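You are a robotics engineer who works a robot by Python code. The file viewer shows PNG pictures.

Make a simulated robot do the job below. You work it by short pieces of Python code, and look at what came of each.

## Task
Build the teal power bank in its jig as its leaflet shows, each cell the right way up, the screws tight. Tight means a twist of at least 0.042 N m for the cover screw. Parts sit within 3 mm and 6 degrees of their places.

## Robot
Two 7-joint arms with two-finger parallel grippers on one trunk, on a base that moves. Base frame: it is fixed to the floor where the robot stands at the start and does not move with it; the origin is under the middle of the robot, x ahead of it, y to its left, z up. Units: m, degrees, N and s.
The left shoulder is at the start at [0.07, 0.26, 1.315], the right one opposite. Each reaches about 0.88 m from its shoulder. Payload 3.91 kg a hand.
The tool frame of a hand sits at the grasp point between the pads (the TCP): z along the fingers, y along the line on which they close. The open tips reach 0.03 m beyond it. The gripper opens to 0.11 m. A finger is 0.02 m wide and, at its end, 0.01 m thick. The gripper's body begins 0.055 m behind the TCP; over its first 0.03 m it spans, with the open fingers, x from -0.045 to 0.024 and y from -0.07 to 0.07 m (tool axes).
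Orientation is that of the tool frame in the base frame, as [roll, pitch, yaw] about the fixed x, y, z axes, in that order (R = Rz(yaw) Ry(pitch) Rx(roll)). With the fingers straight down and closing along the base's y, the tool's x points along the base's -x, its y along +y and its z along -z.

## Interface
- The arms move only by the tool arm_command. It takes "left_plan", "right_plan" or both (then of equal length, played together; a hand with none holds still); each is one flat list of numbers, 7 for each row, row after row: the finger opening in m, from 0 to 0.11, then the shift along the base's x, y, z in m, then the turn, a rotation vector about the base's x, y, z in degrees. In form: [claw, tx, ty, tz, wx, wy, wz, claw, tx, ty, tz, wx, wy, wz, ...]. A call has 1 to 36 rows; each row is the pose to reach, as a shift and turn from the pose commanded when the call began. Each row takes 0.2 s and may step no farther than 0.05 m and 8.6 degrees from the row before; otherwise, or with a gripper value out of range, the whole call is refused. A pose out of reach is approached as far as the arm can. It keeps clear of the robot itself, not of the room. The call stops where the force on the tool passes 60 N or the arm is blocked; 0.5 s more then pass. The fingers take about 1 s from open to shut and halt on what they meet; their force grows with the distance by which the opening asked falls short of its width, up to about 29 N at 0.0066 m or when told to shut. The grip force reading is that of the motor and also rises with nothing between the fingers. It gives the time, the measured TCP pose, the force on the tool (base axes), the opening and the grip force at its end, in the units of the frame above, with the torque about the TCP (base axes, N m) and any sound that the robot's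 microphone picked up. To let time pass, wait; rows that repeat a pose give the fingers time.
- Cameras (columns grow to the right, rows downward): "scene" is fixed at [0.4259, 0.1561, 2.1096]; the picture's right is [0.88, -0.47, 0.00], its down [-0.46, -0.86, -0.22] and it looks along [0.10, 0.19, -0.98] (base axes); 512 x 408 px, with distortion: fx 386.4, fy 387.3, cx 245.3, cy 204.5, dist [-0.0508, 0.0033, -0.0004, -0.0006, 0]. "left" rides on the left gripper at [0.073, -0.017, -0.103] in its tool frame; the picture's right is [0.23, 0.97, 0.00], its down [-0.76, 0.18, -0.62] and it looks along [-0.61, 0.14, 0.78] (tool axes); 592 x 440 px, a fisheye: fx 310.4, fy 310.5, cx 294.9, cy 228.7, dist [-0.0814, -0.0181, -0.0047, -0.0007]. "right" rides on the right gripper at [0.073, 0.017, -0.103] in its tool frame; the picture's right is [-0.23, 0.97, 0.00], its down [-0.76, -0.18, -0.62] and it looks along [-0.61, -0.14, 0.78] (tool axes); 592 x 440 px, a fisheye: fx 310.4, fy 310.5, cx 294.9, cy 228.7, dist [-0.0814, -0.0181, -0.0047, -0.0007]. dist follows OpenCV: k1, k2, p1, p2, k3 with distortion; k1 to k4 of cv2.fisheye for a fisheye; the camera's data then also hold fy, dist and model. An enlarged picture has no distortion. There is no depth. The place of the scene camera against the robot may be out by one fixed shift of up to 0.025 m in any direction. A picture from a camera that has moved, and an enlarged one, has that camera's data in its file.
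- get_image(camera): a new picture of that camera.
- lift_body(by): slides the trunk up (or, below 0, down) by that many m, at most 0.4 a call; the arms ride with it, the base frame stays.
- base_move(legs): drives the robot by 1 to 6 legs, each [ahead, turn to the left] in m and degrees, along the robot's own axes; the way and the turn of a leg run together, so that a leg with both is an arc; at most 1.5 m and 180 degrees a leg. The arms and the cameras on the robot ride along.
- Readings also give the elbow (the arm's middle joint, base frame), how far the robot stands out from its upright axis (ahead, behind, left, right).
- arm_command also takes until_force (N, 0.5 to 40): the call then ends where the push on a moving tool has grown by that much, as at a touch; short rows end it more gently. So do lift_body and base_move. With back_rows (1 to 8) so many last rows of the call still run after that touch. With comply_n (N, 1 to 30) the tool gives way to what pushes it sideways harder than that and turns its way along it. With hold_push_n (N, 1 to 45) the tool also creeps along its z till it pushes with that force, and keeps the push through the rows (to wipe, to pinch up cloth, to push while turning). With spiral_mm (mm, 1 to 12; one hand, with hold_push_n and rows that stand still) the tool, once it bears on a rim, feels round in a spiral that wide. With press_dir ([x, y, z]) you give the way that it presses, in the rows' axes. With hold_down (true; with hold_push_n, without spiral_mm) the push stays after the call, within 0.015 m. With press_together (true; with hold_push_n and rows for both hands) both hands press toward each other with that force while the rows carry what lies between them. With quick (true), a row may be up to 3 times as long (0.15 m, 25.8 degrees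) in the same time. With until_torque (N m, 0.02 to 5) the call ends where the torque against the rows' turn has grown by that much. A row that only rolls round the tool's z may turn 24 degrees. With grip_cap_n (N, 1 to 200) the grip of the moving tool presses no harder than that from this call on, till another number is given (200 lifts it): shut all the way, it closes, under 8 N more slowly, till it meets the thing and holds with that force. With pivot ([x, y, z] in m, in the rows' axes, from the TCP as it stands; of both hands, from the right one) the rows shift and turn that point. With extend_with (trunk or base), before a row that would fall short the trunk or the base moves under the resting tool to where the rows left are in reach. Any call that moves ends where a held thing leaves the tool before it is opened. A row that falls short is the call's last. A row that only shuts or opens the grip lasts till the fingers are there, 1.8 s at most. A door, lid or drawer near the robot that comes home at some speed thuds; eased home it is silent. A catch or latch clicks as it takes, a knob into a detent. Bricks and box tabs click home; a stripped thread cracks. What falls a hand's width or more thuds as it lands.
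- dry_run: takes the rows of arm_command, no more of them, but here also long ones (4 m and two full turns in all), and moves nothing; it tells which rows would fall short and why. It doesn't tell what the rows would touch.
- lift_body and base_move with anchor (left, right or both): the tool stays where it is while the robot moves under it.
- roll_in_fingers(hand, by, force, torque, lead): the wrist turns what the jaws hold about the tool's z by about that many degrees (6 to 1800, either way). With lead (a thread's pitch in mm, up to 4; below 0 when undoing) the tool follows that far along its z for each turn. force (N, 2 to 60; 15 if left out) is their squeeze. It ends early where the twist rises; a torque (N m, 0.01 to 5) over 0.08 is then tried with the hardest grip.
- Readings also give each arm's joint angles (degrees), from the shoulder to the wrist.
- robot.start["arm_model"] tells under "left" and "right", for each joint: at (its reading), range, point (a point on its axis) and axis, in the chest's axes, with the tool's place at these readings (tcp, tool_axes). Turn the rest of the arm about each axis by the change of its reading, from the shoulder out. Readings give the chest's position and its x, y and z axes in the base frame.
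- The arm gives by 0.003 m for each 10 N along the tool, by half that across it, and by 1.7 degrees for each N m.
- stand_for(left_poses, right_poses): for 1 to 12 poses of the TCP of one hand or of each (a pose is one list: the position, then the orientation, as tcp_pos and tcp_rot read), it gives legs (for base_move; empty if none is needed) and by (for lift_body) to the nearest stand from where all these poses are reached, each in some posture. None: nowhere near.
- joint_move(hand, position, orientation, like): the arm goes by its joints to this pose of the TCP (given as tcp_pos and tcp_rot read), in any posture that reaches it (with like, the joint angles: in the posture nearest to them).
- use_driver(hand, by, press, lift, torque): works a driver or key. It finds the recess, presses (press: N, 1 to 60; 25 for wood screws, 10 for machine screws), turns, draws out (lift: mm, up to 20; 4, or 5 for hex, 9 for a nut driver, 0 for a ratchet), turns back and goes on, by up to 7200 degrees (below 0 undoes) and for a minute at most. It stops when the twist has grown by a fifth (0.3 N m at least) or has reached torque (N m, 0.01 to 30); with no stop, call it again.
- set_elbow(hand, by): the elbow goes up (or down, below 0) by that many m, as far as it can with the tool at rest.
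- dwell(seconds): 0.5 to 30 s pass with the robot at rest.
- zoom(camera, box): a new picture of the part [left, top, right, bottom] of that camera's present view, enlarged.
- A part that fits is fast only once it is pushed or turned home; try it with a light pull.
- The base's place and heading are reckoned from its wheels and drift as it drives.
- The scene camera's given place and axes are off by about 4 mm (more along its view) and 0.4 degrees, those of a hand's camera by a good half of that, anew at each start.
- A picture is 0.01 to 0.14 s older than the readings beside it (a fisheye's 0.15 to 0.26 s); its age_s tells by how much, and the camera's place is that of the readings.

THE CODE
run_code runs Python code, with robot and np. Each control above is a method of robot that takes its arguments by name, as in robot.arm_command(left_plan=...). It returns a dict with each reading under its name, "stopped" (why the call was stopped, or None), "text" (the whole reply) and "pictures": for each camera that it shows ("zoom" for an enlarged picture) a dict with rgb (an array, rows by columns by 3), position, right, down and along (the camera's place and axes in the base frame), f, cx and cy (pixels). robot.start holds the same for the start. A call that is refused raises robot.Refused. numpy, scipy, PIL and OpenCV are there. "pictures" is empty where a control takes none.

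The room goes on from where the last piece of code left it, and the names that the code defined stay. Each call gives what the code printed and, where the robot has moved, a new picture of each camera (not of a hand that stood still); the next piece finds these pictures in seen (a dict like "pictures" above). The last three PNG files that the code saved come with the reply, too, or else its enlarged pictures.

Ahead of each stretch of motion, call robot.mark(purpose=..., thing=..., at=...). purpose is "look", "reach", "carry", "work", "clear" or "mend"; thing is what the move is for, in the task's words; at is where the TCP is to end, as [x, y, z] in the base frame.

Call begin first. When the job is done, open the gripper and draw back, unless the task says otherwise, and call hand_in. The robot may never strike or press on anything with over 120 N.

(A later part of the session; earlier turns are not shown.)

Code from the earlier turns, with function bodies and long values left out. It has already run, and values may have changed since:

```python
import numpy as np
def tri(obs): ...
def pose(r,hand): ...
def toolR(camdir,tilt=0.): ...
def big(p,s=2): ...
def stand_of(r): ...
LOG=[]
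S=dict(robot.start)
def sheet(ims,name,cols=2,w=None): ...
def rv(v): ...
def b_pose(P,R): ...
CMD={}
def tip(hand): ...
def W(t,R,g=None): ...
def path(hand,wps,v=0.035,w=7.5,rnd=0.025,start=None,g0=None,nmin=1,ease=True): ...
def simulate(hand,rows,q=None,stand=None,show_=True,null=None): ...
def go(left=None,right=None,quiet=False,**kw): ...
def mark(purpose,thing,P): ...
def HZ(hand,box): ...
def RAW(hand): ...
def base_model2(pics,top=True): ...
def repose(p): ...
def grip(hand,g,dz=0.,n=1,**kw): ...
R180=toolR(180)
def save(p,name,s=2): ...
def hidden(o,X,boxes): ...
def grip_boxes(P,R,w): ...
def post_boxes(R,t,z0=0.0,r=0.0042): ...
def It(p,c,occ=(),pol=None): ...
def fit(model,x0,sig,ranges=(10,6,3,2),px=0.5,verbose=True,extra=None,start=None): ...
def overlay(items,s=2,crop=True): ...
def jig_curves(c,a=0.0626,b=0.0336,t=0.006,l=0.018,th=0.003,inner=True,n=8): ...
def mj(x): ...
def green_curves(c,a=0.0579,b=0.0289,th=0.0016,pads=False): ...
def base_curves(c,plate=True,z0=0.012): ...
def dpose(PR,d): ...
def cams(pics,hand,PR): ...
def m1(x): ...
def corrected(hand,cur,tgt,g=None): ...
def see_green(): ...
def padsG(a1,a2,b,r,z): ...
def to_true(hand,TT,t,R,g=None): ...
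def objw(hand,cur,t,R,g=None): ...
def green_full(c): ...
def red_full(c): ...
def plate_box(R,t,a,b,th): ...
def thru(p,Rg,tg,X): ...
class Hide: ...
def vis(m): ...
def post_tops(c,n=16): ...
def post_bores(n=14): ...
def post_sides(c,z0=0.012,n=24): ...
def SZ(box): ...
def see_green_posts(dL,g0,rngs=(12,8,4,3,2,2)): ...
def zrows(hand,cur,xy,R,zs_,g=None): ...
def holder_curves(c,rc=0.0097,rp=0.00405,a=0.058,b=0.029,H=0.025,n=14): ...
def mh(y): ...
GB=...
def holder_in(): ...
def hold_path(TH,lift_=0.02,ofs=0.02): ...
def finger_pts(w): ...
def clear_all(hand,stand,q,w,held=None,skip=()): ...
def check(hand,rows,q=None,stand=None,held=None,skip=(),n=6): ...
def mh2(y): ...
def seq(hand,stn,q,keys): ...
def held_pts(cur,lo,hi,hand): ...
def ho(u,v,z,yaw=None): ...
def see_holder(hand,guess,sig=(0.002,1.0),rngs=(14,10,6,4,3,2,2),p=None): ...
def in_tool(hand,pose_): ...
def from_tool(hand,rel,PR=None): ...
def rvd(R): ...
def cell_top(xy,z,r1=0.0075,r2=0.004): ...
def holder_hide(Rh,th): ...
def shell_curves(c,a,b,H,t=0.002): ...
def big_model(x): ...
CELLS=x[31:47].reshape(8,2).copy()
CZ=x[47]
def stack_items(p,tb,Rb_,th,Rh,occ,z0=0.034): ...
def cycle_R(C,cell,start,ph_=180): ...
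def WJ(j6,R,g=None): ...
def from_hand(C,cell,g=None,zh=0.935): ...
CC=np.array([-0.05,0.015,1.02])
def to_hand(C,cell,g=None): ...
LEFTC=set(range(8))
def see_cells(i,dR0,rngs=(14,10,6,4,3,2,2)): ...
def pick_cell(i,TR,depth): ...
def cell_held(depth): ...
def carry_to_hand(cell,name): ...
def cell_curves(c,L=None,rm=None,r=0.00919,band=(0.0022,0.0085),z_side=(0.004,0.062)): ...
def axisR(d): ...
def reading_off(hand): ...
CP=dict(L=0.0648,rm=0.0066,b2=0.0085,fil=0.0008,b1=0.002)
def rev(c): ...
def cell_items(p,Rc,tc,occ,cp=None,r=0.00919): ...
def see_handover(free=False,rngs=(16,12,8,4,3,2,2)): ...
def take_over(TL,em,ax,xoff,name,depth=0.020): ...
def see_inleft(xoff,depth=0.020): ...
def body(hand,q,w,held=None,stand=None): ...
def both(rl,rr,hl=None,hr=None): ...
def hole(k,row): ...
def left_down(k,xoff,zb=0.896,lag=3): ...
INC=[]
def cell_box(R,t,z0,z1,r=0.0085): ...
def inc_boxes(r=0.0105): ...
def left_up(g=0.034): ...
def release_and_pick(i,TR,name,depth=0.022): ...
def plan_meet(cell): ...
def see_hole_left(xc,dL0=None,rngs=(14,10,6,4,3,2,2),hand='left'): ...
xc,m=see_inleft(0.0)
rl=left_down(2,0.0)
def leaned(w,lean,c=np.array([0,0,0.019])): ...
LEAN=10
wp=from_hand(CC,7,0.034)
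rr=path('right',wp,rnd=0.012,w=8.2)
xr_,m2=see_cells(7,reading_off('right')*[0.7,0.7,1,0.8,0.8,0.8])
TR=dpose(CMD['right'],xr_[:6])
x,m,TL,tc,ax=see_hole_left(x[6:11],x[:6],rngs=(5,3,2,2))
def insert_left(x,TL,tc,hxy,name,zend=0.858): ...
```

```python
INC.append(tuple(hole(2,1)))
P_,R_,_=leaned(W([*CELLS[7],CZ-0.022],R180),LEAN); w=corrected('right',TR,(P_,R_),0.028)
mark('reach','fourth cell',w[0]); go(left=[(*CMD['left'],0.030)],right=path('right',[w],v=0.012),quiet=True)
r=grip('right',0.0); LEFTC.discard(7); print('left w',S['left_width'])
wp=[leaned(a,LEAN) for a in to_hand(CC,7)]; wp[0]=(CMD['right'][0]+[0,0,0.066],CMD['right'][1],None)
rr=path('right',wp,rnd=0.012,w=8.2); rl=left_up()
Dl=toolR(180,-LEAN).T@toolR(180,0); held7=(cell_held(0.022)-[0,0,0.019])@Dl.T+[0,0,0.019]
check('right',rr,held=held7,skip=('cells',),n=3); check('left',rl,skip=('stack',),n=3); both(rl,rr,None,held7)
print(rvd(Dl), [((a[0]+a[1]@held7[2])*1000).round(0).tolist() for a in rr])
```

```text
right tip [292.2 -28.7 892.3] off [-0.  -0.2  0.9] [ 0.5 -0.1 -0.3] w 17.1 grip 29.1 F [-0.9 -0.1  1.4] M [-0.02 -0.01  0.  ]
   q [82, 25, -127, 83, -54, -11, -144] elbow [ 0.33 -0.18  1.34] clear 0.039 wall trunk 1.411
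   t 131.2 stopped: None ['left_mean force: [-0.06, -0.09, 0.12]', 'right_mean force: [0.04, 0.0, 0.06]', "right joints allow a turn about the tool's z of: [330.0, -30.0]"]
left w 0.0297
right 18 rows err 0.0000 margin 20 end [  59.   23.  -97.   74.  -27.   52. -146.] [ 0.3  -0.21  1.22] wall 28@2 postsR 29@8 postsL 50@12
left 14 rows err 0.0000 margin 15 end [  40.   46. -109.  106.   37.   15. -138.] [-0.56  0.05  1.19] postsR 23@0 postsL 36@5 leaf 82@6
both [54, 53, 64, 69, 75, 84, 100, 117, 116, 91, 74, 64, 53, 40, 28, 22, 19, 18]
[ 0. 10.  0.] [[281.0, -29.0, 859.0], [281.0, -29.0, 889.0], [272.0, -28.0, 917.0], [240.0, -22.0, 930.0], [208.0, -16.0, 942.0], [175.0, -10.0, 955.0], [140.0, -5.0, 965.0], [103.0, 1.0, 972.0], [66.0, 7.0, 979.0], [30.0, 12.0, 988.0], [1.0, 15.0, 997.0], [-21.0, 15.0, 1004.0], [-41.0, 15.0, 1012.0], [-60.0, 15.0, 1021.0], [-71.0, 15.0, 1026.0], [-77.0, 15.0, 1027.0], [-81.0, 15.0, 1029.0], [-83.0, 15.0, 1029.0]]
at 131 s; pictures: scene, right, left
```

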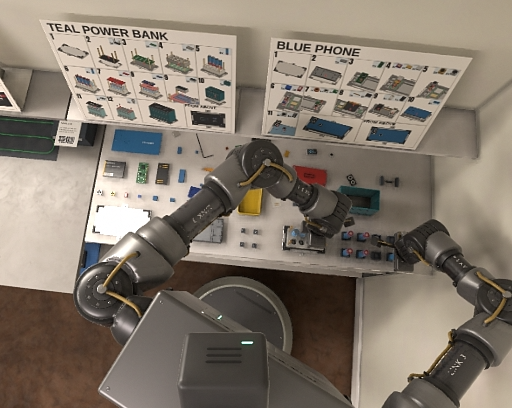

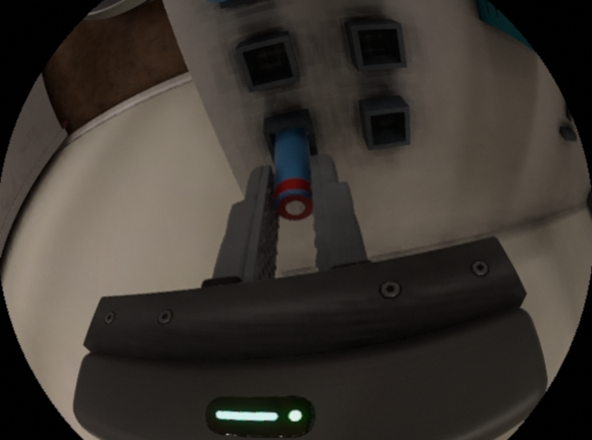

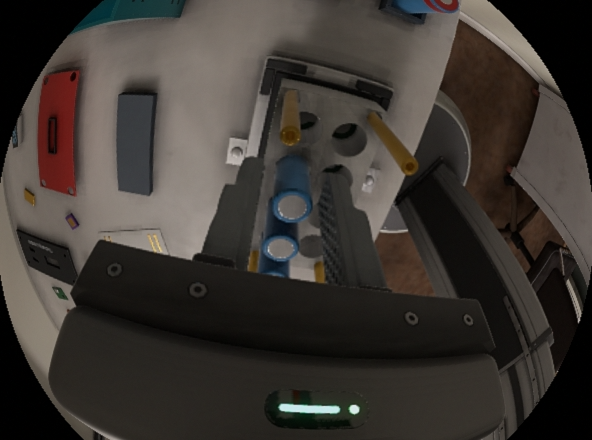

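```python
mark('carry','fourth cell, to hand it over and turn it red end down',rr[-1][0]); r=go(left=rl,right=rr+[rr[-1]])
def see_handover(c0=(0,0,0.008,0,0),rngs=(16,12,8,4,3,2,2)):
    dl=reading_off('left')*[0.7,0.7,1,0.8,0.8,0.8]; dr=reading_off('right')*[0.7,0.7,1,0.8,0.8,0.8]
    pl=HZ('left',[240,80,340,200]); pr=HZ('right',[240,90,350,228])
    def m(x):
        TL=dpose(CMD['left'],x[:6]); TR=dpose(CMD['right'],x[6:12]); tc=TR[0]+TR[1]@x[12:15]; Rc=axisR(TR[1]@rv([x[15],x[16],0])@[0,0,-1])
        gb=grip_boxes(*TL,S['left_width']+0.001)+grip_boxes(*TR,S['right_width']+0.0022)
        return sum([cell_items(p,Rc,tc,gb) for p in cams([pl],'left',TL)+cams([pr],'right',TR)],[])
    x,sd=fit(m,np.r_[dl,dr,c0],[0.0012]*3+[0.2]*3+[0.0012]*3+[0.2]*3+[0.001,0.0003,0.001,0.3,1.0],ranges=rngs)
    TL=dpose(CMD['left'],x[:6]); TR=dpose(CMD['right'],x[6:12]); tc=TR[0]+TR[1]@x[12:15]; ax=TR[1]@rv([x[15],x[16],0])@[0,0,-1]; em=tc-ax*CP['L']
    print('L',(x[:6]*1000).round(1),'R',(x[6:12]*1000).round(1),'cell in R',(x[12:]*1000).round(2),'minus end in L',((em-TL[0])@TL[1]*1000).round(2),'axis',(ax@TL[1]).round(4))
    return x,m,TL,TR,em,ax
xh,m,TL,TR,em,ax=see_handover((-0.0019,0,0.0082,0,10)); sheet(overlay(m(xh)),'a1.png',2,600)
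```

```text
left tip [ -95.2   16.2 1020.3] off [-0.7  1.   0.3] [-0.1 -0.   0.4] w 33.5 grip 0.0 F [ 0.4 -0.3 -0.8] M [-0.01  0.01  0.02]
   q [39, 46, -108, 106, 36, 15, -138] elbow [-0.56  0.05  1.18] clear 0.123 bench trunk 1.411
right tip [ -40.   14. 1019.] off [-0.7 -1.4  1. ] [-0.4 -0.1 -0.8] w 17.1 grip 28.9 F [ 0.  -0.8 -0.9] M [-0.03  0.03 -0.01]
   q [59, 24, -97, 75, -25, 51, -144] elbow [ 0.31 -0.21  1.22] clear 0.068 wall trunk 1.411
   t 135.3 stopped: None ["left joints allow a turn about the tool's z of: [40.0, -320.0]", "right joints allow a turn about the tool's z of: [350.0, -70.0]"]
fit: 96 edges, median 0.27 px, inliers 84% | 40:0.20 2:1.05 8:0.65 33:0.24 8:1.13 1:1.05 1:0.42 3:1.24
L [ -0.8   0.1  -1.5 -80.7  -0.  421.8] R [  -0.2   -0.4   -1.2 -334.4  -95.  -744.8] cell in R [  -1.29    0.18    9.91  202.58 9313.85] minus end in L [-0.31 -0.06 40.68] axis [0.0136 0.0168 0.9998]
at 135 s; pictures: scene, right, left, a1.png
```

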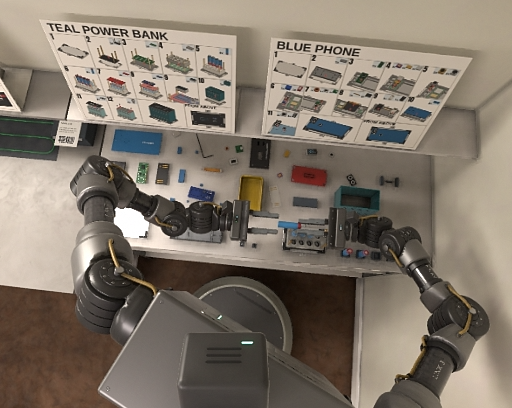

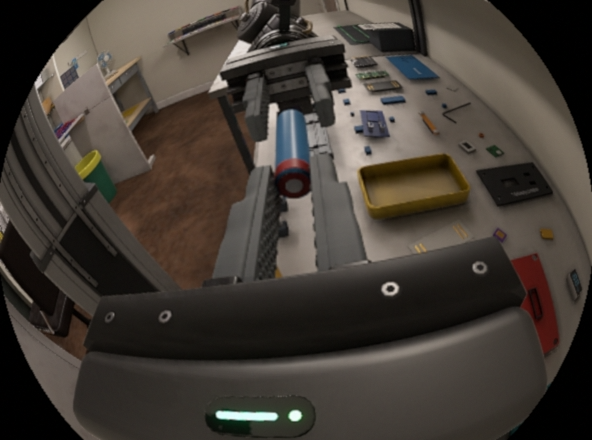

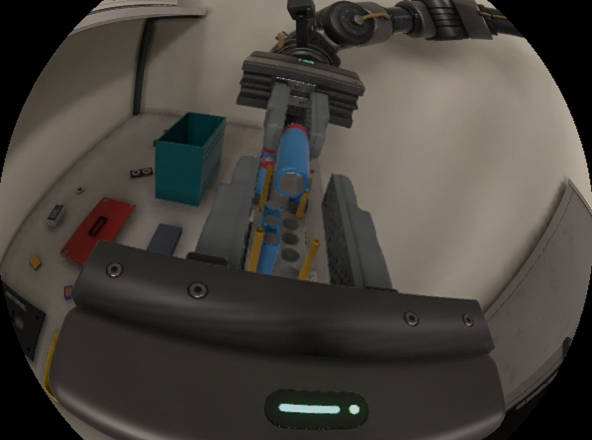

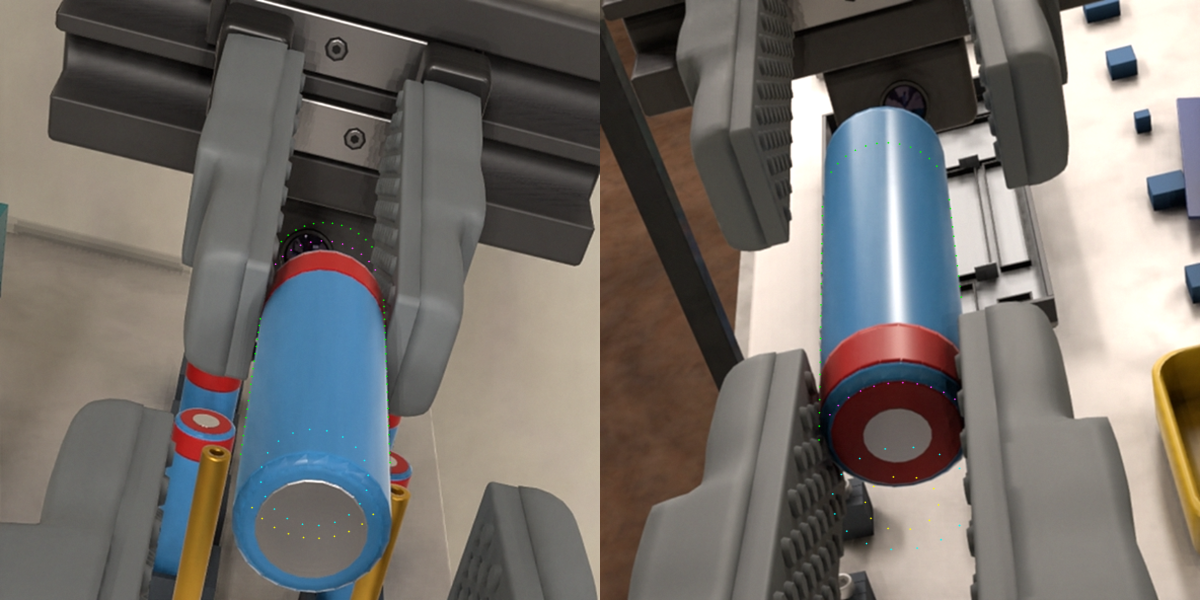

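```python
def see_handover2(c0,sig,rngs=(30,20,16,12,8,4,3,2,2)):
    dl=reading_off('left')*[0.7,0.7,1,0.8,0.8,0.8]; dr=reading_off('right')*[0.7,0.7,1,0.8,0.8,0.8]
    pl=HZ('left',[240,95,340,210]); pr=HZ('right',[240,90,350,215])
    def m(x):
        TL=dpose(CMD['left'],x[:6]); TR=dpose(CMD['right'],x[6:12]); tc=TR[0]+TR[1]@x[12:15]; Rc=axisR(TR[1]@rv([x[15],x[16],0])@[0,0,-1])
        gb=grip_boxes(*TL,S['left_width']+0.001)+grip_boxes(*TR,S['right_width']+0.0022)
        return sum([cell_items(p,Rc,tc,gb) for p in cams([pl],'left',TL)+cams([pr],'right',TR)],[])
    x,sd=fit(m,np.r_[dl,dr,c0],[0.0012]*3+[0.2]*3+[0.0012]*3+[0.2]*3+list(sig),ranges=rngs)
    TL=dpose(CMD['left'],x[:6]); TR=dpose(CMD['right'],x[6:12]); tc=TR[0]+TR[1]@x[12:15]; ax=TR[1]@rv([x[15],x[16],0])@[0,0,-1]; em=tc-ax*CP['L']
    print('L',(x[:6]*1000).round(1),'R',(x[6:12]*1000).round(1),'cell in R',(x[12:]*1000).round(2),'minus end in L',((em-TL[0])@TL[1]*1000).round(2),'axis',(ax@TL[1]).round(4))
    return x,m,TL,TR,em,ax
pa=RAW('left'); pb=RAW('right')
print('minus end',tri([pa,pb],[(292,182),(290,118)]) if False else '')
for c0 in ((0.001,0,0.019,0,8),(0.003,0,0.016,0,6)):
    xh,m,TL,TR,em,ax=see_handover2(c0,[0.003,0.0003,0.004,0.3,3.0])
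ims=overlay(m(xh))
p=SZ([270,180,420,280]); sheet(ims+[big(p,2)],'a1.png',2,700)
print([ (t,{k:v for k,v in d.items() if 'sound' in k or 'heard' in k}) for t,d in LOG[-2:]]); print(r['text'])
```

```text
minus end 
fit: 182 edges, median 0.27 px, inliers 94% | 44:0.20 12:0.27 20:0.19 10:0.98 12:0.15 37:0.39 11:0.32 14:0.29 10:0.97 12:0.23
L [ -0.6   0.1  -1.5 -79.8   7.4 357.7] R [  -0.3   -0.4   -1.2 -335.2  -99.4 -679.7] cell in R [   0.44    0.03   21.23   37.32 9167.03] minus end in L [-0.67 -0.24 28.95] axis [0.0164 0.0174 0.9997]
fit: 182 edges, median 0.26 px, inliers 94% | 44:0.19 12:0.26 20:0.17 10:0.99 12:0.17 37:0.40 11:0.31 14:0.22 10:1.00 12:0.23
L [ -0.6   0.2  -1.5 -80.   -0.1 359.5] R [  -0.3   -0.4   -1.2 -335.2  -92.7 -681.4] cell in R [   0.47    0.04   21.16   42.15 9152.28] minus end in L [-0.66 -0.24 28.95] axis [0.0164 0.0174 0.9997]
[('go', {}), ('go', {})]
time: 135.3
left_tcp_pos: [0.5873, 0.278, 1.0203]
left_tcp_rot: [81.4, -89.9, 65.7]
left_ft_force: [0.2, -0.5, -0.8]
left_moment: [0.0, 0.01, 0.02]
left_width: 0.0335
left_grip_force: 0.0
left_joint angles: [38.8, 46.3, -107.9, 106.4, 36.3, 14.8, -138.2]
left_elbow: [0.2379, 0.5472, 1.1862]
right_tcp_pos: [0.6819, 0.2131, 1.0243]
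right_tcp_rot: [-177.6, -79.9, 143.6]
right_ft_force: [-0.4, -0.7, -0.9]
right_moment: [-0.01, 0.04, -0.01]
right_width: 0.0171
right_grip_force: 28.9
right_joint angles: [59.1, 23.6, -96.9, 75.1, -25.4, 50.6, -144.4]
right_elbow: [0.8254, -0.1468, 1.2222]
left joints allow a turn about the tool's z of: [40.0, -320.0]
right joints allow a turn about the tool's z of: [350.0, -70.0]
trunk travel left (down, up): [-0.92, 0.02]
robot x, y, heading: [0.3024, -0.0109, 31.4]
stands out: [0.587, 0.284, 0.59, 0.458]
chest position: [0.3027, -0.0162, 1.4109]
chest axes: [[0.8529, 0.522, -0.0002], [-0.522, 0.8529, 0.0001], [0.0002, 0.0, 1.0]]
at 135 s; pictures: a1.png
```

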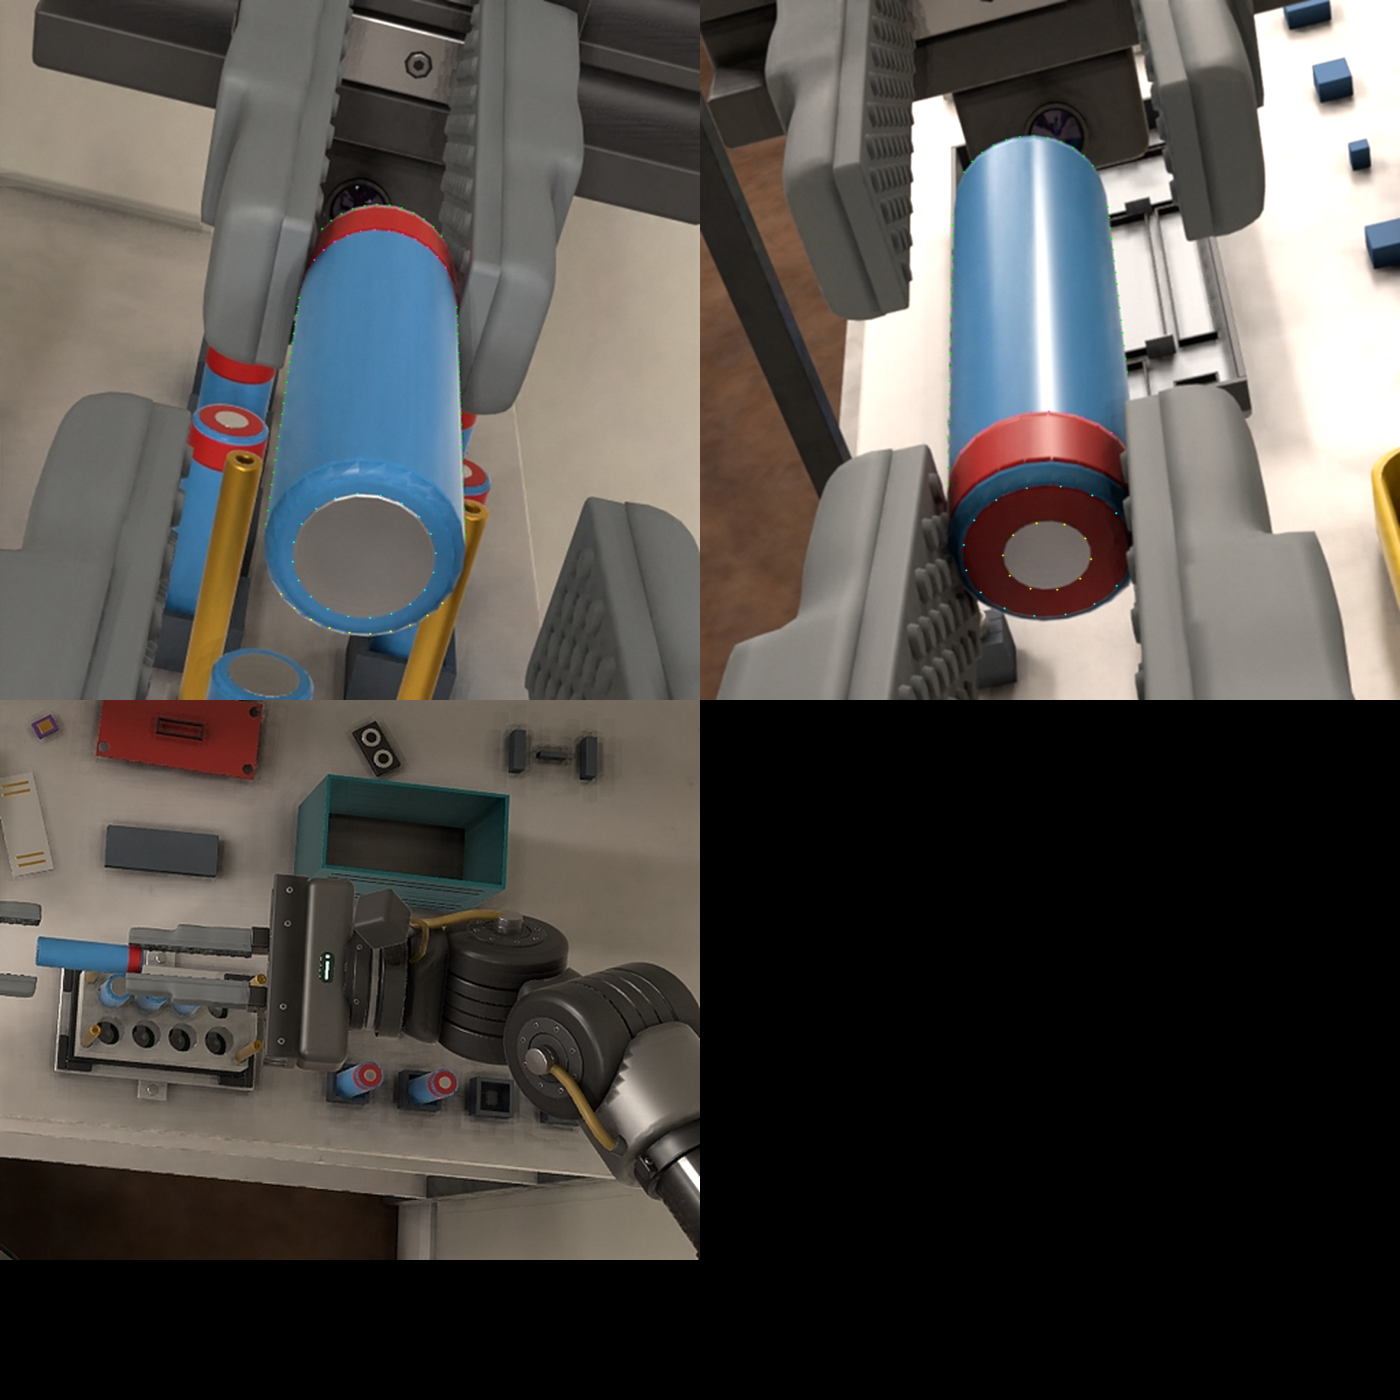

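```python
ok=take_over(TL,em,ax,0.0025,'fourth cell, by its minus end'); print(ok)
xc,m=see_inleft(0.0025)
rl=left_down(3,0.0025,lag=2)
j=np.array(CC)+[0.0105+0.22,0,0]
for uw in (0.25,0.26):
    wp=[(CMD['right'][0]+[0.022,0,0.002],CMD['right'][1],0.034),WJ(j+[0.025,0,0.085],toolR(180,62)),WJ(j+[0.025,0,0.135],toolR(180,38)),WJ([0.225,0.01,1.175],toolR(180,8)),W([uw,0.0,0.96],R180)]
    rr=path('right',wp,rnd=0.012,w=8.2)
    check('left',rl,held=cell_held(0.020),skip=('stack',)); check('right',rr,skip=()); both(rl,rr,cell_held(0.02))
```

```text
left tip [ -77.9   14.8 1016.6] off [-2.4 -0.3 -0.7] [-0.  -0.2  0.2] w 17.0 grip 28.8 F [ 0.   0.5 -0.9] M [-0.02  0.02  0.04]
   q [39, 43, -107, 104, 36, 16, -137] elbow [-0.55  0.05  1.18] clear 0.116 bench trunk 1.411
   t 137.0 stopped: None ['left_mean force: [-0.05, 0.44, -0.1]', 'right_mean force: [-0.19, -0.26, -0.73]', "left joints allow a turn about the tool's z of: [40.0, -320.0]"]
   right F [ 0.5 -1.3  0.9]
True
fit: 82 edges, median 0.25 px, inliers 93% | 28:0.23 12:0.26 20:0.24 10:0.69 12:0.14
cell in L [  2.3337  -0.0128  10.6159 106.9048 -42.0557] [ 0.161   0.052   0.2515 51.7128 83.3619]
left 17 rows err 0.0000 margin 11 end [  83.  -12. -121.   75.  -60.    1.  -65.] [-0.16  0.07  1.35] postsR 3@16 postsL 49@8 cells 79@15 shell 82@16 leaf 82@8 phone 92@0
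right 13 rows err 0.0000 margin 23 end [  89.   25. -124.   87.  -55.    1. -143.] [ 0.34 -0.17  1.39] postsR 30@5 wall 36@12 cells 40@10 postsL 63@0 shell 67@9 stack 85@6
both [12, 21, 27, 34, 46, 60, 77, 105, 130, 126, 105, 89, 62, 29, 26, 22, 28]
left 17 rows err 0.0000 margin 11 end [  83.  -12. -121.   75.  -60.    1.  -65.] [-0.16  0.07  1.35] postsR 3@16 postsL 49@8 cells 79@15 shell 82@16 leaf 82@8 phone 92@0
right 13 rows err 0.0000 margin 22 end [  89.   26. -125.   86.  -55.    2. -144.] [ 0.34 -0.18  1.39] postsR 30@5 wall 33@12 cells 40@10 postsL 63@0 shell 67@9 stack 85@6
both [12, 21, 28, 35, 48, 62, 82, 111, 137, 129, 112, 98, 71, 37, 33, 29, 34]
at 138 s; pictures: scene, right, left, 306_zoom.png
```

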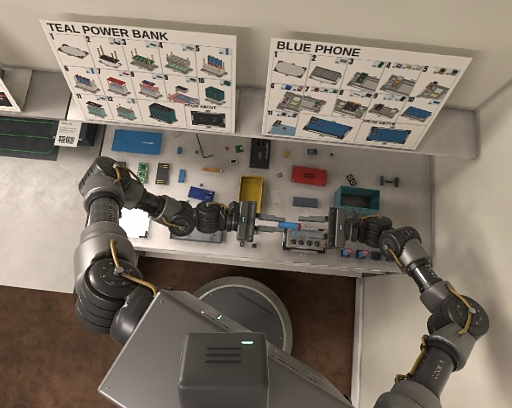

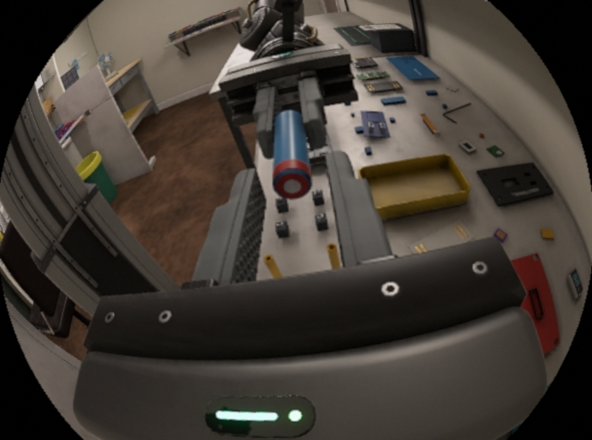

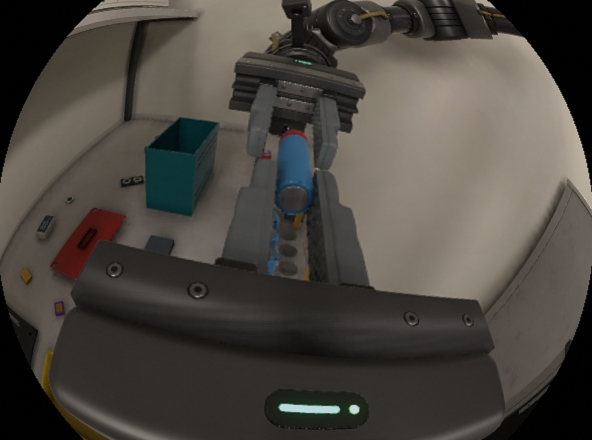

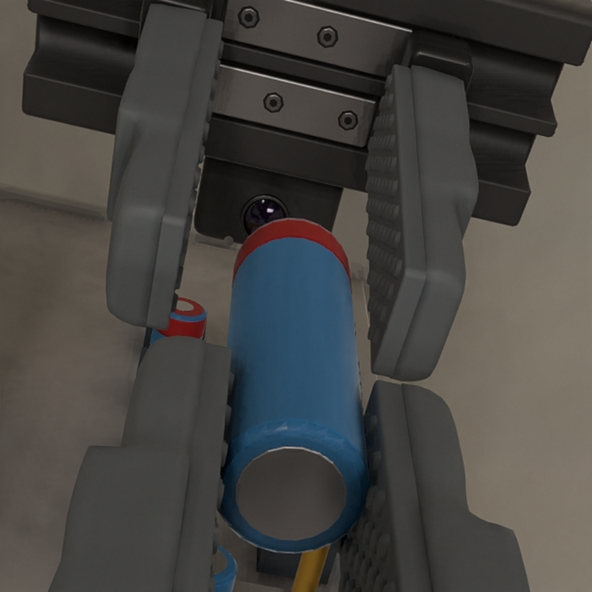

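```python
for tl in (24,30):
    wp=[(CMD['right'][0]+[0.022,0,0.002],CMD['right'][1],0.034),WJ(j+[0.025,0,0.085],toolR(180,62)),WJ(j+[0.035,0,0.13],toolR(180,40)),W([0.187,CELLS[1][1],0.945],toolR(180,tl))]
    rr=path('right',wp,rnd=0.012,w=8.2); check('right',rr,skip=()); both(rl,rr,cell_held(0.02))
    print([np.round(a[0]+0.03*a[1][:,2],3).tolist() for a in rr])
```

```text
right 11 rows err 0.0000 margin 21 end [  82.   25. -119.   74.  -46.   23. -151.] [ 0.34 -0.18  1.35] cells 24@10 postsR 30@5 wall 34@7 shell 47@10 postsL 62@0 stack 84@6
both [12, 20, 26, 33, 47, 63, 82, 112, 138, 157, 140, 105, 70, 37, 19, 25, 18]
[[-0.029, 0.015, 1.019], [-0.011, 0.015, 1.016], [0.001, 0.015, 1.008], [0.015, 0.015, 1.001], [0.036, 0.015, 0.993], [0.057, 0.015, 0.987], [0.082, 0.016, 0.979], [0.114, 0.019, 0.968], [0.146, 0.023, 0.958], [0.176, 0.026, 0.948], [0.187, 0.027, 0.945]]
right 11 rows err 0.0000 margin 18 end [  81.   26. -119.   70.  -44.   30. -154.] [ 0.34 -0.18  1.34] cells 23@10 postsR 30@5 wall 32@7 shell 47@10 postsL 62@0 stack 84@6
both [12, 20, 26, 33, 48, 64, 84, 113, 139, 157, 152, 118, 84, 51, 31, 34, 31]
[[-0.029, 0.015, 1.019], [-0.011, 0.015, 1.016], [0.001, 0.015, 1.008], [0.016, 0.015, 1.0], [0.037, 0.015, 0.993], [0.058, 0.015, 0.986], [0.083, 0.016, 0.978], [0.115, 0.019, 0.968], [0.147, 0.023, 0.958], [0.176, 0.026, 0.948], [0.187, 0.027, 0.945]]
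at 138 s; pictures: none, as the robot has not moved
```

```python
wp=[(CMD['right'][0]+[0.022,0,0.002],CMD['right'][1],0.034),WJ(j+[0.025,0,0.085],toolR(180,62)),WJ(j+[0.035,0,0.13],toolR(180,42)),W([0.193,CELLS[1][1],0.945],toolR(180,30))]
rr=path('right',wp,rnd=0.012,w=8.2)
mark('carry','fourth cell, red end down, to the rear row of the cell holder',rl[-1][0])
r=go(left=rl+[rl[-1]],right=rr)
x,m,TL,tc,ax=see_hole_left(xc); print(hole(3,1)*1000)
sheet(overlay(m(x)),'a1.png',2,700)
```

```text
left tip [ 38.3  14.8 940.9] off [-1.   1.  -0.1] [ 0.2 -0.2 -0. ] w 17.0 grip 28.9 F [-0.9 -0.5 -0.3] M [-0.01  0.02  0.01]
   q [83, -12, -120, 76, -61, 0, -65] elbow [-0.16  0.07  1.35] clear 0.155 shelf trunk 1.413
right tip [192.4  27.9 946.8] off [-0.6  0.9  1.8] [ 0.3  0.1 -0.6] w 33.7 grip 0.1 F [0.3 0.3 0.1] M [-0.02  0.01  0.01]
   q [80, 27, -119, 70, -44, 30, -155] elbow [ 0.34 -0.18  1.34] clear 0.032 wall trunk 1.413
   t 141.7 stopped: None ["left joints allow a turn about the tool's z of: [120.0, -250.0]", "right joints allow a turn about the tool's z of: [350.0, -30.0]"]
fit: 263 edges, median 0.29 px, inliers 78% | 26:0.13 8:0.15 20:0.10 10:0.66 8:1.17 48:0.70 56:0.40 87:0.27
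L [  -1.42   -0.15   -1.83  371.63 -239.38  198.06] cell [  2.44  -0.06  10.65 -55.37 -84.85  -0.58   0.16 233.65]
bottom [ 40.46  14.14 893.42] axis [ 0.0027  0.0055 -1.    ]
[41.7236 13.791 ]
at 142 s; pictures: scene, right, left, a1.png
```

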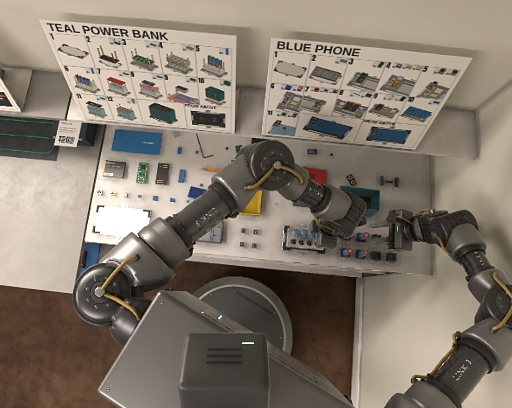

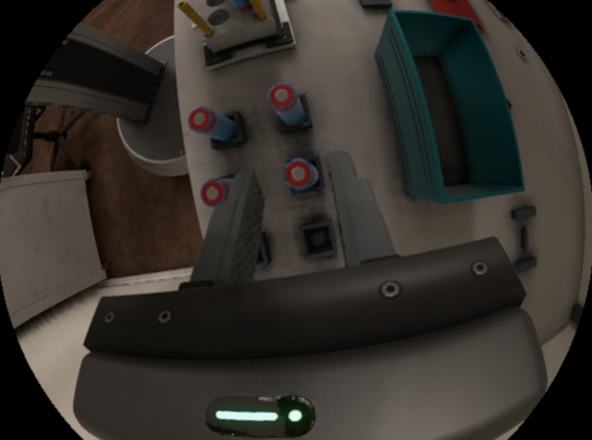

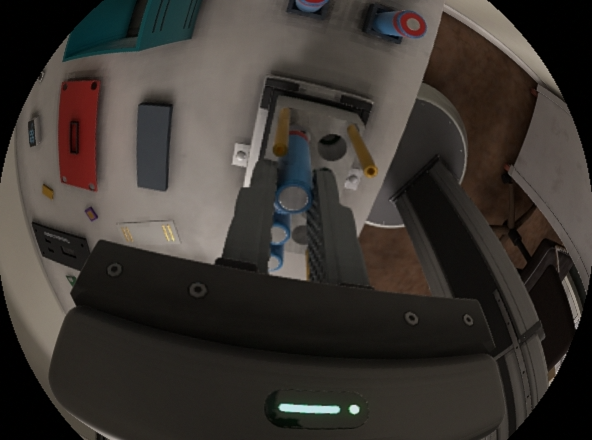

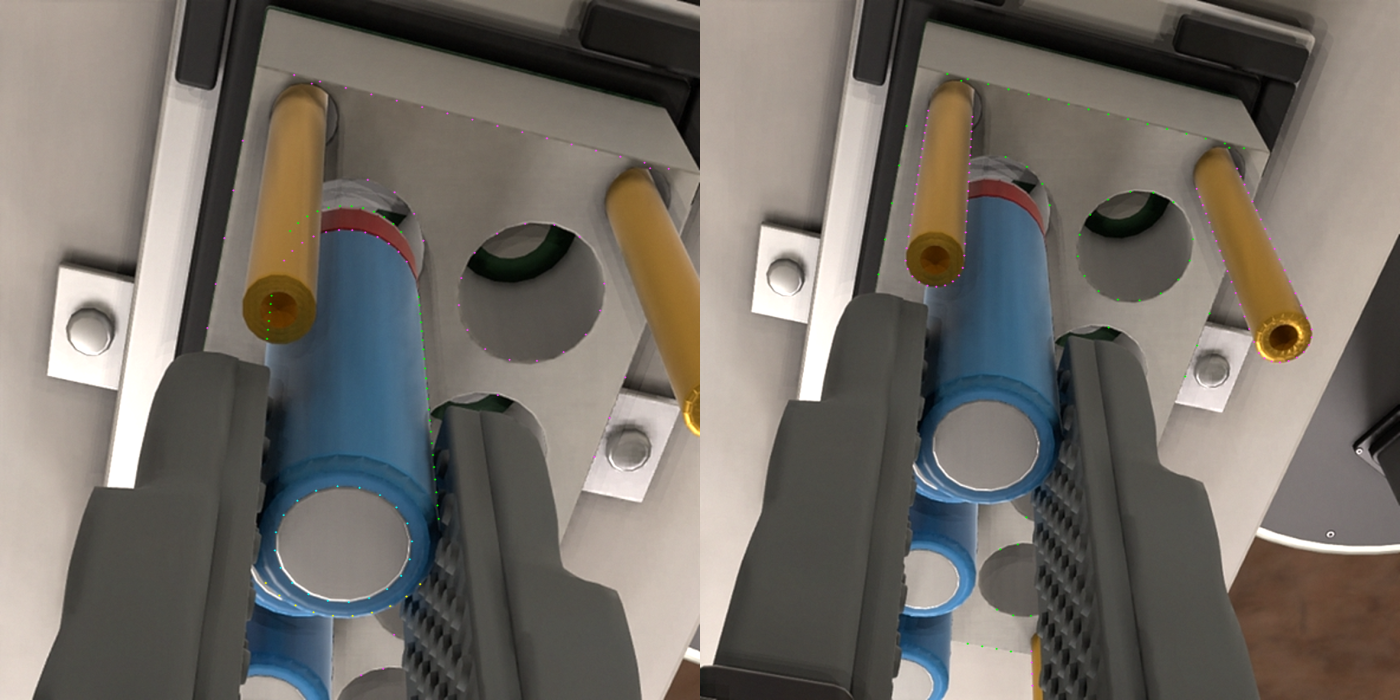

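```python
r=insert_left(x,TL,tc,hole(3,1),'fourth cell into the rear row of the cell holder')
```

```text
left tip [ 39.7  14.  908.6] off [0.4 0.3 0.2] [-0.1  0.  -0. ] w 17.0 grip 28.8 F [-0.1 -0.6  0.2] M [ 0.    0.   -0.01]
   q [79, -13, -121, 70, -60, -1, -69] elbow [-0.16  0.06  1.32] clear 0.146 bench trunk 1.410
   t 144.9 stopped: stopped in row 13 (left hand): the force on the tool changed by as much as was asked; the commanded pose now lies on the row's line, as far along as the tool got ["left joints allow a turn about the tool's z of: [120.0, -260.0]", "stopped in row 13 (left hand): the force on the tool changed by as much as was asked; the commanded pose now lies on the row's line, as far along as the tool got"]
cell bottom z ~ 861.0
at 145 s; pictures: scene, left
```

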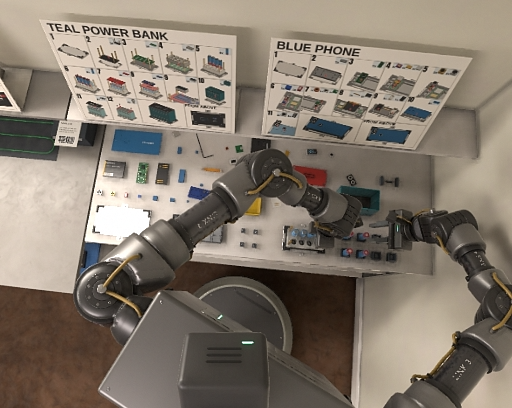

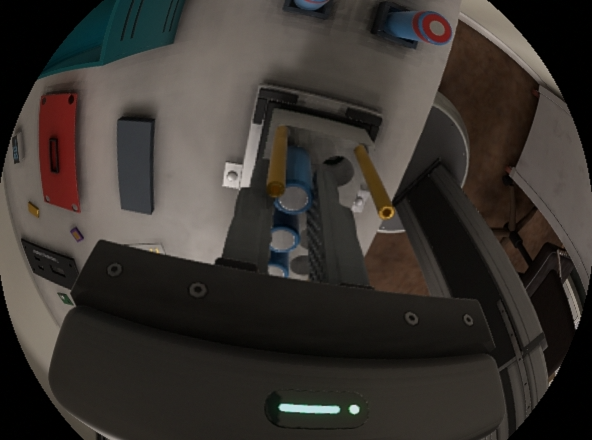

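```python
INC.append(tuple(hole(3,1)))
print(stand_of(S)); print(GB.round(3).tolist()[:5],len(GB))
t=tip('left'); R=CMD['left'][1]
st=stand_of(S)
for sb in ([-0.14,0.12,0.99],[-0.12,0.14,0.97]):
    rl=path('left',[W([t[0],t[1],0.965],R,0.032),W([-0.03,0.05,0.995],toolR(0,22),0.05),W(sb,toolR(-3.6,60),0.075)],rnd=0.015,w=8.0,g0=0.028)
    ev=check('left',rl,skip=('stack',))
    for zt in (1.41,1.35,1.3,1.25,1.2):
        st2=tuple(st[:3])+(zt,) if len(st)==4 else None
        a=rl[-1]; 
        # trunk lowered with the tool anchored
        q=ev[-1][0]
        for z_ in np.linspace(1.41,zt,6): q=simulate('left',[a],q,tuple(st[:3])+(z_,),show_=False)[0][0]
        r2=path('left',[W([-0.02,0.218,0.90],toolR(-3.6,60)),W([0.003,0.218,0.858],toolR(-3.6,60))],start=a[:2],g0=0.075)
        print(zt,end=' '); check('left',r2,q=q,stand=st2,skip=('red',))
```

```text
(np.float64(-0.20260006064964478), np.float64(-0.3857256525117216), np.float64(64.7537698696894), np.float64(1.4098))
[[-0.024, -0.066, -0.105], [-0.024, -0.066, -0.055], [-0.024, 0.0, -0.105], [-0.024, 0.0, -0.055], [-0.024, 0.066, -0.105]] 36
left 11 rows err 0.0000 margin 11 end [  64.   54. -113.  105.    4.    5. -123.] [-0.57  0.11  1.29] postsR 3@0 postsL 40@5 shelf 46@10 leaf 56@9 shell 73@0 cells 77@0
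1.41 left 8 rows err 0.0000 margin 34 end [  53.   18. -108.   43.    6.   30. -117.] [-0.36  0.09  1.18] shelf -0@3 tray 16@7 leaf 17@2 bench 20@7 display 25@7 cover 30@7
1.35 left 8 rows err 0.0000 margin 32 end [  60.   25. -109.   61.    2.   21. -115.] [-0.4   0.12  1.17] shelf -5@3 leaf 13@2 tray 16@7 bench 20@7 display 25@7 cover 30@7
1.3 left 8 rows err 0.0000 margin 27 end [  66.   30. -108.   72.   -1.   16. -113.] [-0.42  0.14  1.15] shelf -5@3 leaf 10@4 tray 16@7 bench 20@7 display 25@7 cover 30@7
1.25 left 8 rows err 0.0000 margin 22 end [  71.   33. -108.   80.   -4.   13. -111.] [-0.44  0.15  1.13] shelf -6@3 leaf 12@2 tray 16@7 bench 20@7 display 25@7 cover 30@7
1.2 left 8 rows err 0.0000 margin 19 end [  76.   35. -107.   86.   -7.   10. -108.] [-0.45  0.16  1.11] shelf -5@3 leaf 12@2 tray 16@7 bench 20@7 display 25@7 cover 30@7
left 11 rows err 0.0000 margin 11 end [  63.   49. -113.   98.    4.    8. -122.] [-0.55  0.11  1.28] postsR 3@0 shelf 32@10 leaf 35@10 postsL 37@5 shell 73@0 cells 77@0
1.41 left 8 rows err 0.0000 margin 35 end [  53.   18. -108.   43.    6.   30. -116.] [-0.36  0.09  1.18] shelf 0@3 leaf 13@2 tray 16@7 bench 20@7 display 25@7 cover 30@7
1.35 left 8 rows err 0.0000 margin 35 end [  60.   25. -109.   61.    3.   21. -115.] [-0.4   0.12  1.17] shelf -1@3 leaf 14@4 tray 16@7 bench 20@7 display 25@7 cover 30@7
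1.3 left 8 rows err 0.0000 margin 33 end [  66.   30. -109.   72.   -0.   16. -113.] [-0.42  0.14  1.15] shelf -3@2 leaf 14@1 tray 16@7 bench 20@7 display 25@7 cover 30@7
1.25 left 8 rows err 0.0000 margin 28 end [  71.   33. -108.   80.   -4.   13. -111.] [-0.44  0.15  1.13] shelf -3@2 leaf 2@2 tray 16@7 bench 20@7 display 25@7 cover 30@7
1.2 left 8 rows err 0.0000 margin 24 end [  76.   35. -107.   86.   -7.   10. -107.] [-0.45  0.16  1.11] shelf -2@3 leaf 1@2 tray 16@7 bench 20@7 display 25@7 cover 30@7
at 145 s; pictures: none, as the robot has not moved
```

```python
t=tip('left'); R=CMD['left'][1]
SB=[-0.10,0.115,0.95]
rl=[(*CMD['left'],0.027)]*3+path('left',[W([t[0],t[1],0.968],R,0.029),W([-0.03,0.055,0.985],toolR(0,25),0.05),W(SB,toolR(-3.6,60),0.075)],rnd=0.012,w=8.0,g0=0.027)
rr=[(*CMD['right'],0.034)]*6+path('right',[W([*CELLS[1],0.935],toolR(120),0.034)],w=8.0)
check('left',rl,skip=('stack',)); ev=check('right',rr,skip=('cells',)); both(rl,rr)
# later poses of the right hand
def front_R(k): return toolR(60) if k==0 else toolR(135)
q=ev[-1][0]; cur=rr[-1]
for k,(ci,yaw) in enumerate(((1,120),(5,120),(0,135),(4,135))):
    hu,hv=hole(k,-1)
    wp=[W([*CELLS[ci],0.935],toolR(yaw)),W([*CELLS[ci],0.894],toolR(yaw)),W([*CELLS[ci],0.975],toolR(yaw)),W([0.06,hv,1.012],front_R(k)),W([hu,hv,1.005],front_R(k)),W([hu,hv,0.908],front_R(k)),W([hu,hv,0.97],front_R(k))]
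    r2=path('right',wp,start=cur[:2],g0=0.02,rnd=0.01); ev=check('right',r2,q=q,skip=('cells','stack')); q=ev[-1][0]; cur=r2[-1]
    A=body('left',simulate('left',rl,show_=False)[-1][0],0.075); print(min((np.linalg.norm(A[:,None,:3]-B_[None,:,:3],axis=2)-A[:,None,3]-B_[None,:,3]).min() for B_ in [body('right',e[0],0.02) for e in ev]))
```

```text
left 14 rows err 0.0000 margin 10 end [  61.   45. -114.   98.    7.    4. -123.] [-0.53  0.11  1.26] postsR 3@0 postsL 21@9 shelf 52@13 leaf 55@12 shell 68@0 tray 77@13
right 16 rows err 0.0000 margin 17 end [  80.   19. -110.   80.  -65.   -6.  -84.] [ 0.3  -0.15  1.33] wall 28@8 shell 44@10 postsR 92@15 shelf 104@15 stack 107@15 leaf 124@11
both [46, 46, 46, 40, 39, 53, 90, 123, 154, 180, 208, 226, 236, 237, 234, 233]
right 21 rows err 0.0000 margin 0 end [  75.   -1. -100.   94.  -81.  -16.   10.] [ 0.18 -0.09  1.31] postsL -3@17 shell 52@1 postsR 55@9 wall 63@4 leaf 103@3 shelf 104@2
0.0570677708203661
right 24 rows err 0.0000 margin 3 end [  81.    1. -108.   97.  -73.  -11.  -65.] [ 0.2  -0.09  1.34] postsR 3@4 postsL 12@20 wall 35@11 shell 91@9 screws 132@20 bench 139@9
0.07548620675809802
right 18 rows err 0.0000 margin 10 end [  81.    4. -109.   98.  -72.  -11.  -67.] [ 0.22 -0.1   1.34] postsR 3@2 postsL 33@0 shell 48@5 wall 89@8 shelf 113@7 leaf 121@8
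0.08622267682378137
right 17 rows err 0.0000 margin 11 end [  82.    8. -109.   98.  -71.  -11.  -70.] [ 0.24 -0.1   1.35] postsR -3@14 postsL 55@0 wall 60@7 shell 82@5 bench 139@5 leaf 145@12
0.10452433519529554
at 145 s; pictures: none, as the robot has not moved
```

```python
rr=[(*CMD['right'],0.034)]*5+path('right',[W([*(CELLS[1]),0.935],toolR(120),0.034)],w=8.0); both(rl,rr)
mark('reach','fifth cell',rr[-1][0]); r=go(left=rl,right=rr+[rr[-1]])
xr_,m2=see_cells(1,reading_off('right')*[0.7,0.7,1,0.8,0.8,0.8]); TR=dpose(CMD['right'],xr_[:6])
sheet(overlay(m2(xr_)),'a1.png',2,590)
```

```text
both [46, 46, 46, 40, 39, 49, 79, 113, 146, 173, 202, 219, 231, 234, 233]
left tip [-98.8 115.4 950.6] off [1.2 0.4 0.6] [ 0.3  0.1 -0.1] w 74.9 grip 0.1 F [ 0.1 -0.4  0.2] M [0.01 0.03 0.01]
   q [60, 45, -114, 98, 7, 4, -123] elbow [-0.53  0.11  1.26] clear 0.050 leaf trunk 1.412
right tip [189.4  26.8 935.9] off [-0.6 -0.1  0.9] [ 0.2 -0.3 -0.5] w 33.7 grip 0.0 F [ 0.1 -0.9 -0.5] M [-0.02  0.02 -0.01]
   q [80, 19, -110, 81, -65, -6, -83] elbow [ 0.3  -0.15  1.33] clear 0.070 wall trunk 1.412
   t 149.1 stopped: None ["left joints allow a turn about the tool's z of: [60.0, -320.0]", "right joints allow a turn about the tool's z of: [260.0, -100.0]"]
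fit: 163 edges, median 0.32 px, inliers 88% | 77:0.27 48:0.32 22:0.71 16:0.33
R [  -0.599     0.6034   -0.9199  147.6031 -324.5969 -246.1385   -0.1014    0.0112    9.2037]
at 149 s; pictures: scene, right, left, a1.png
```

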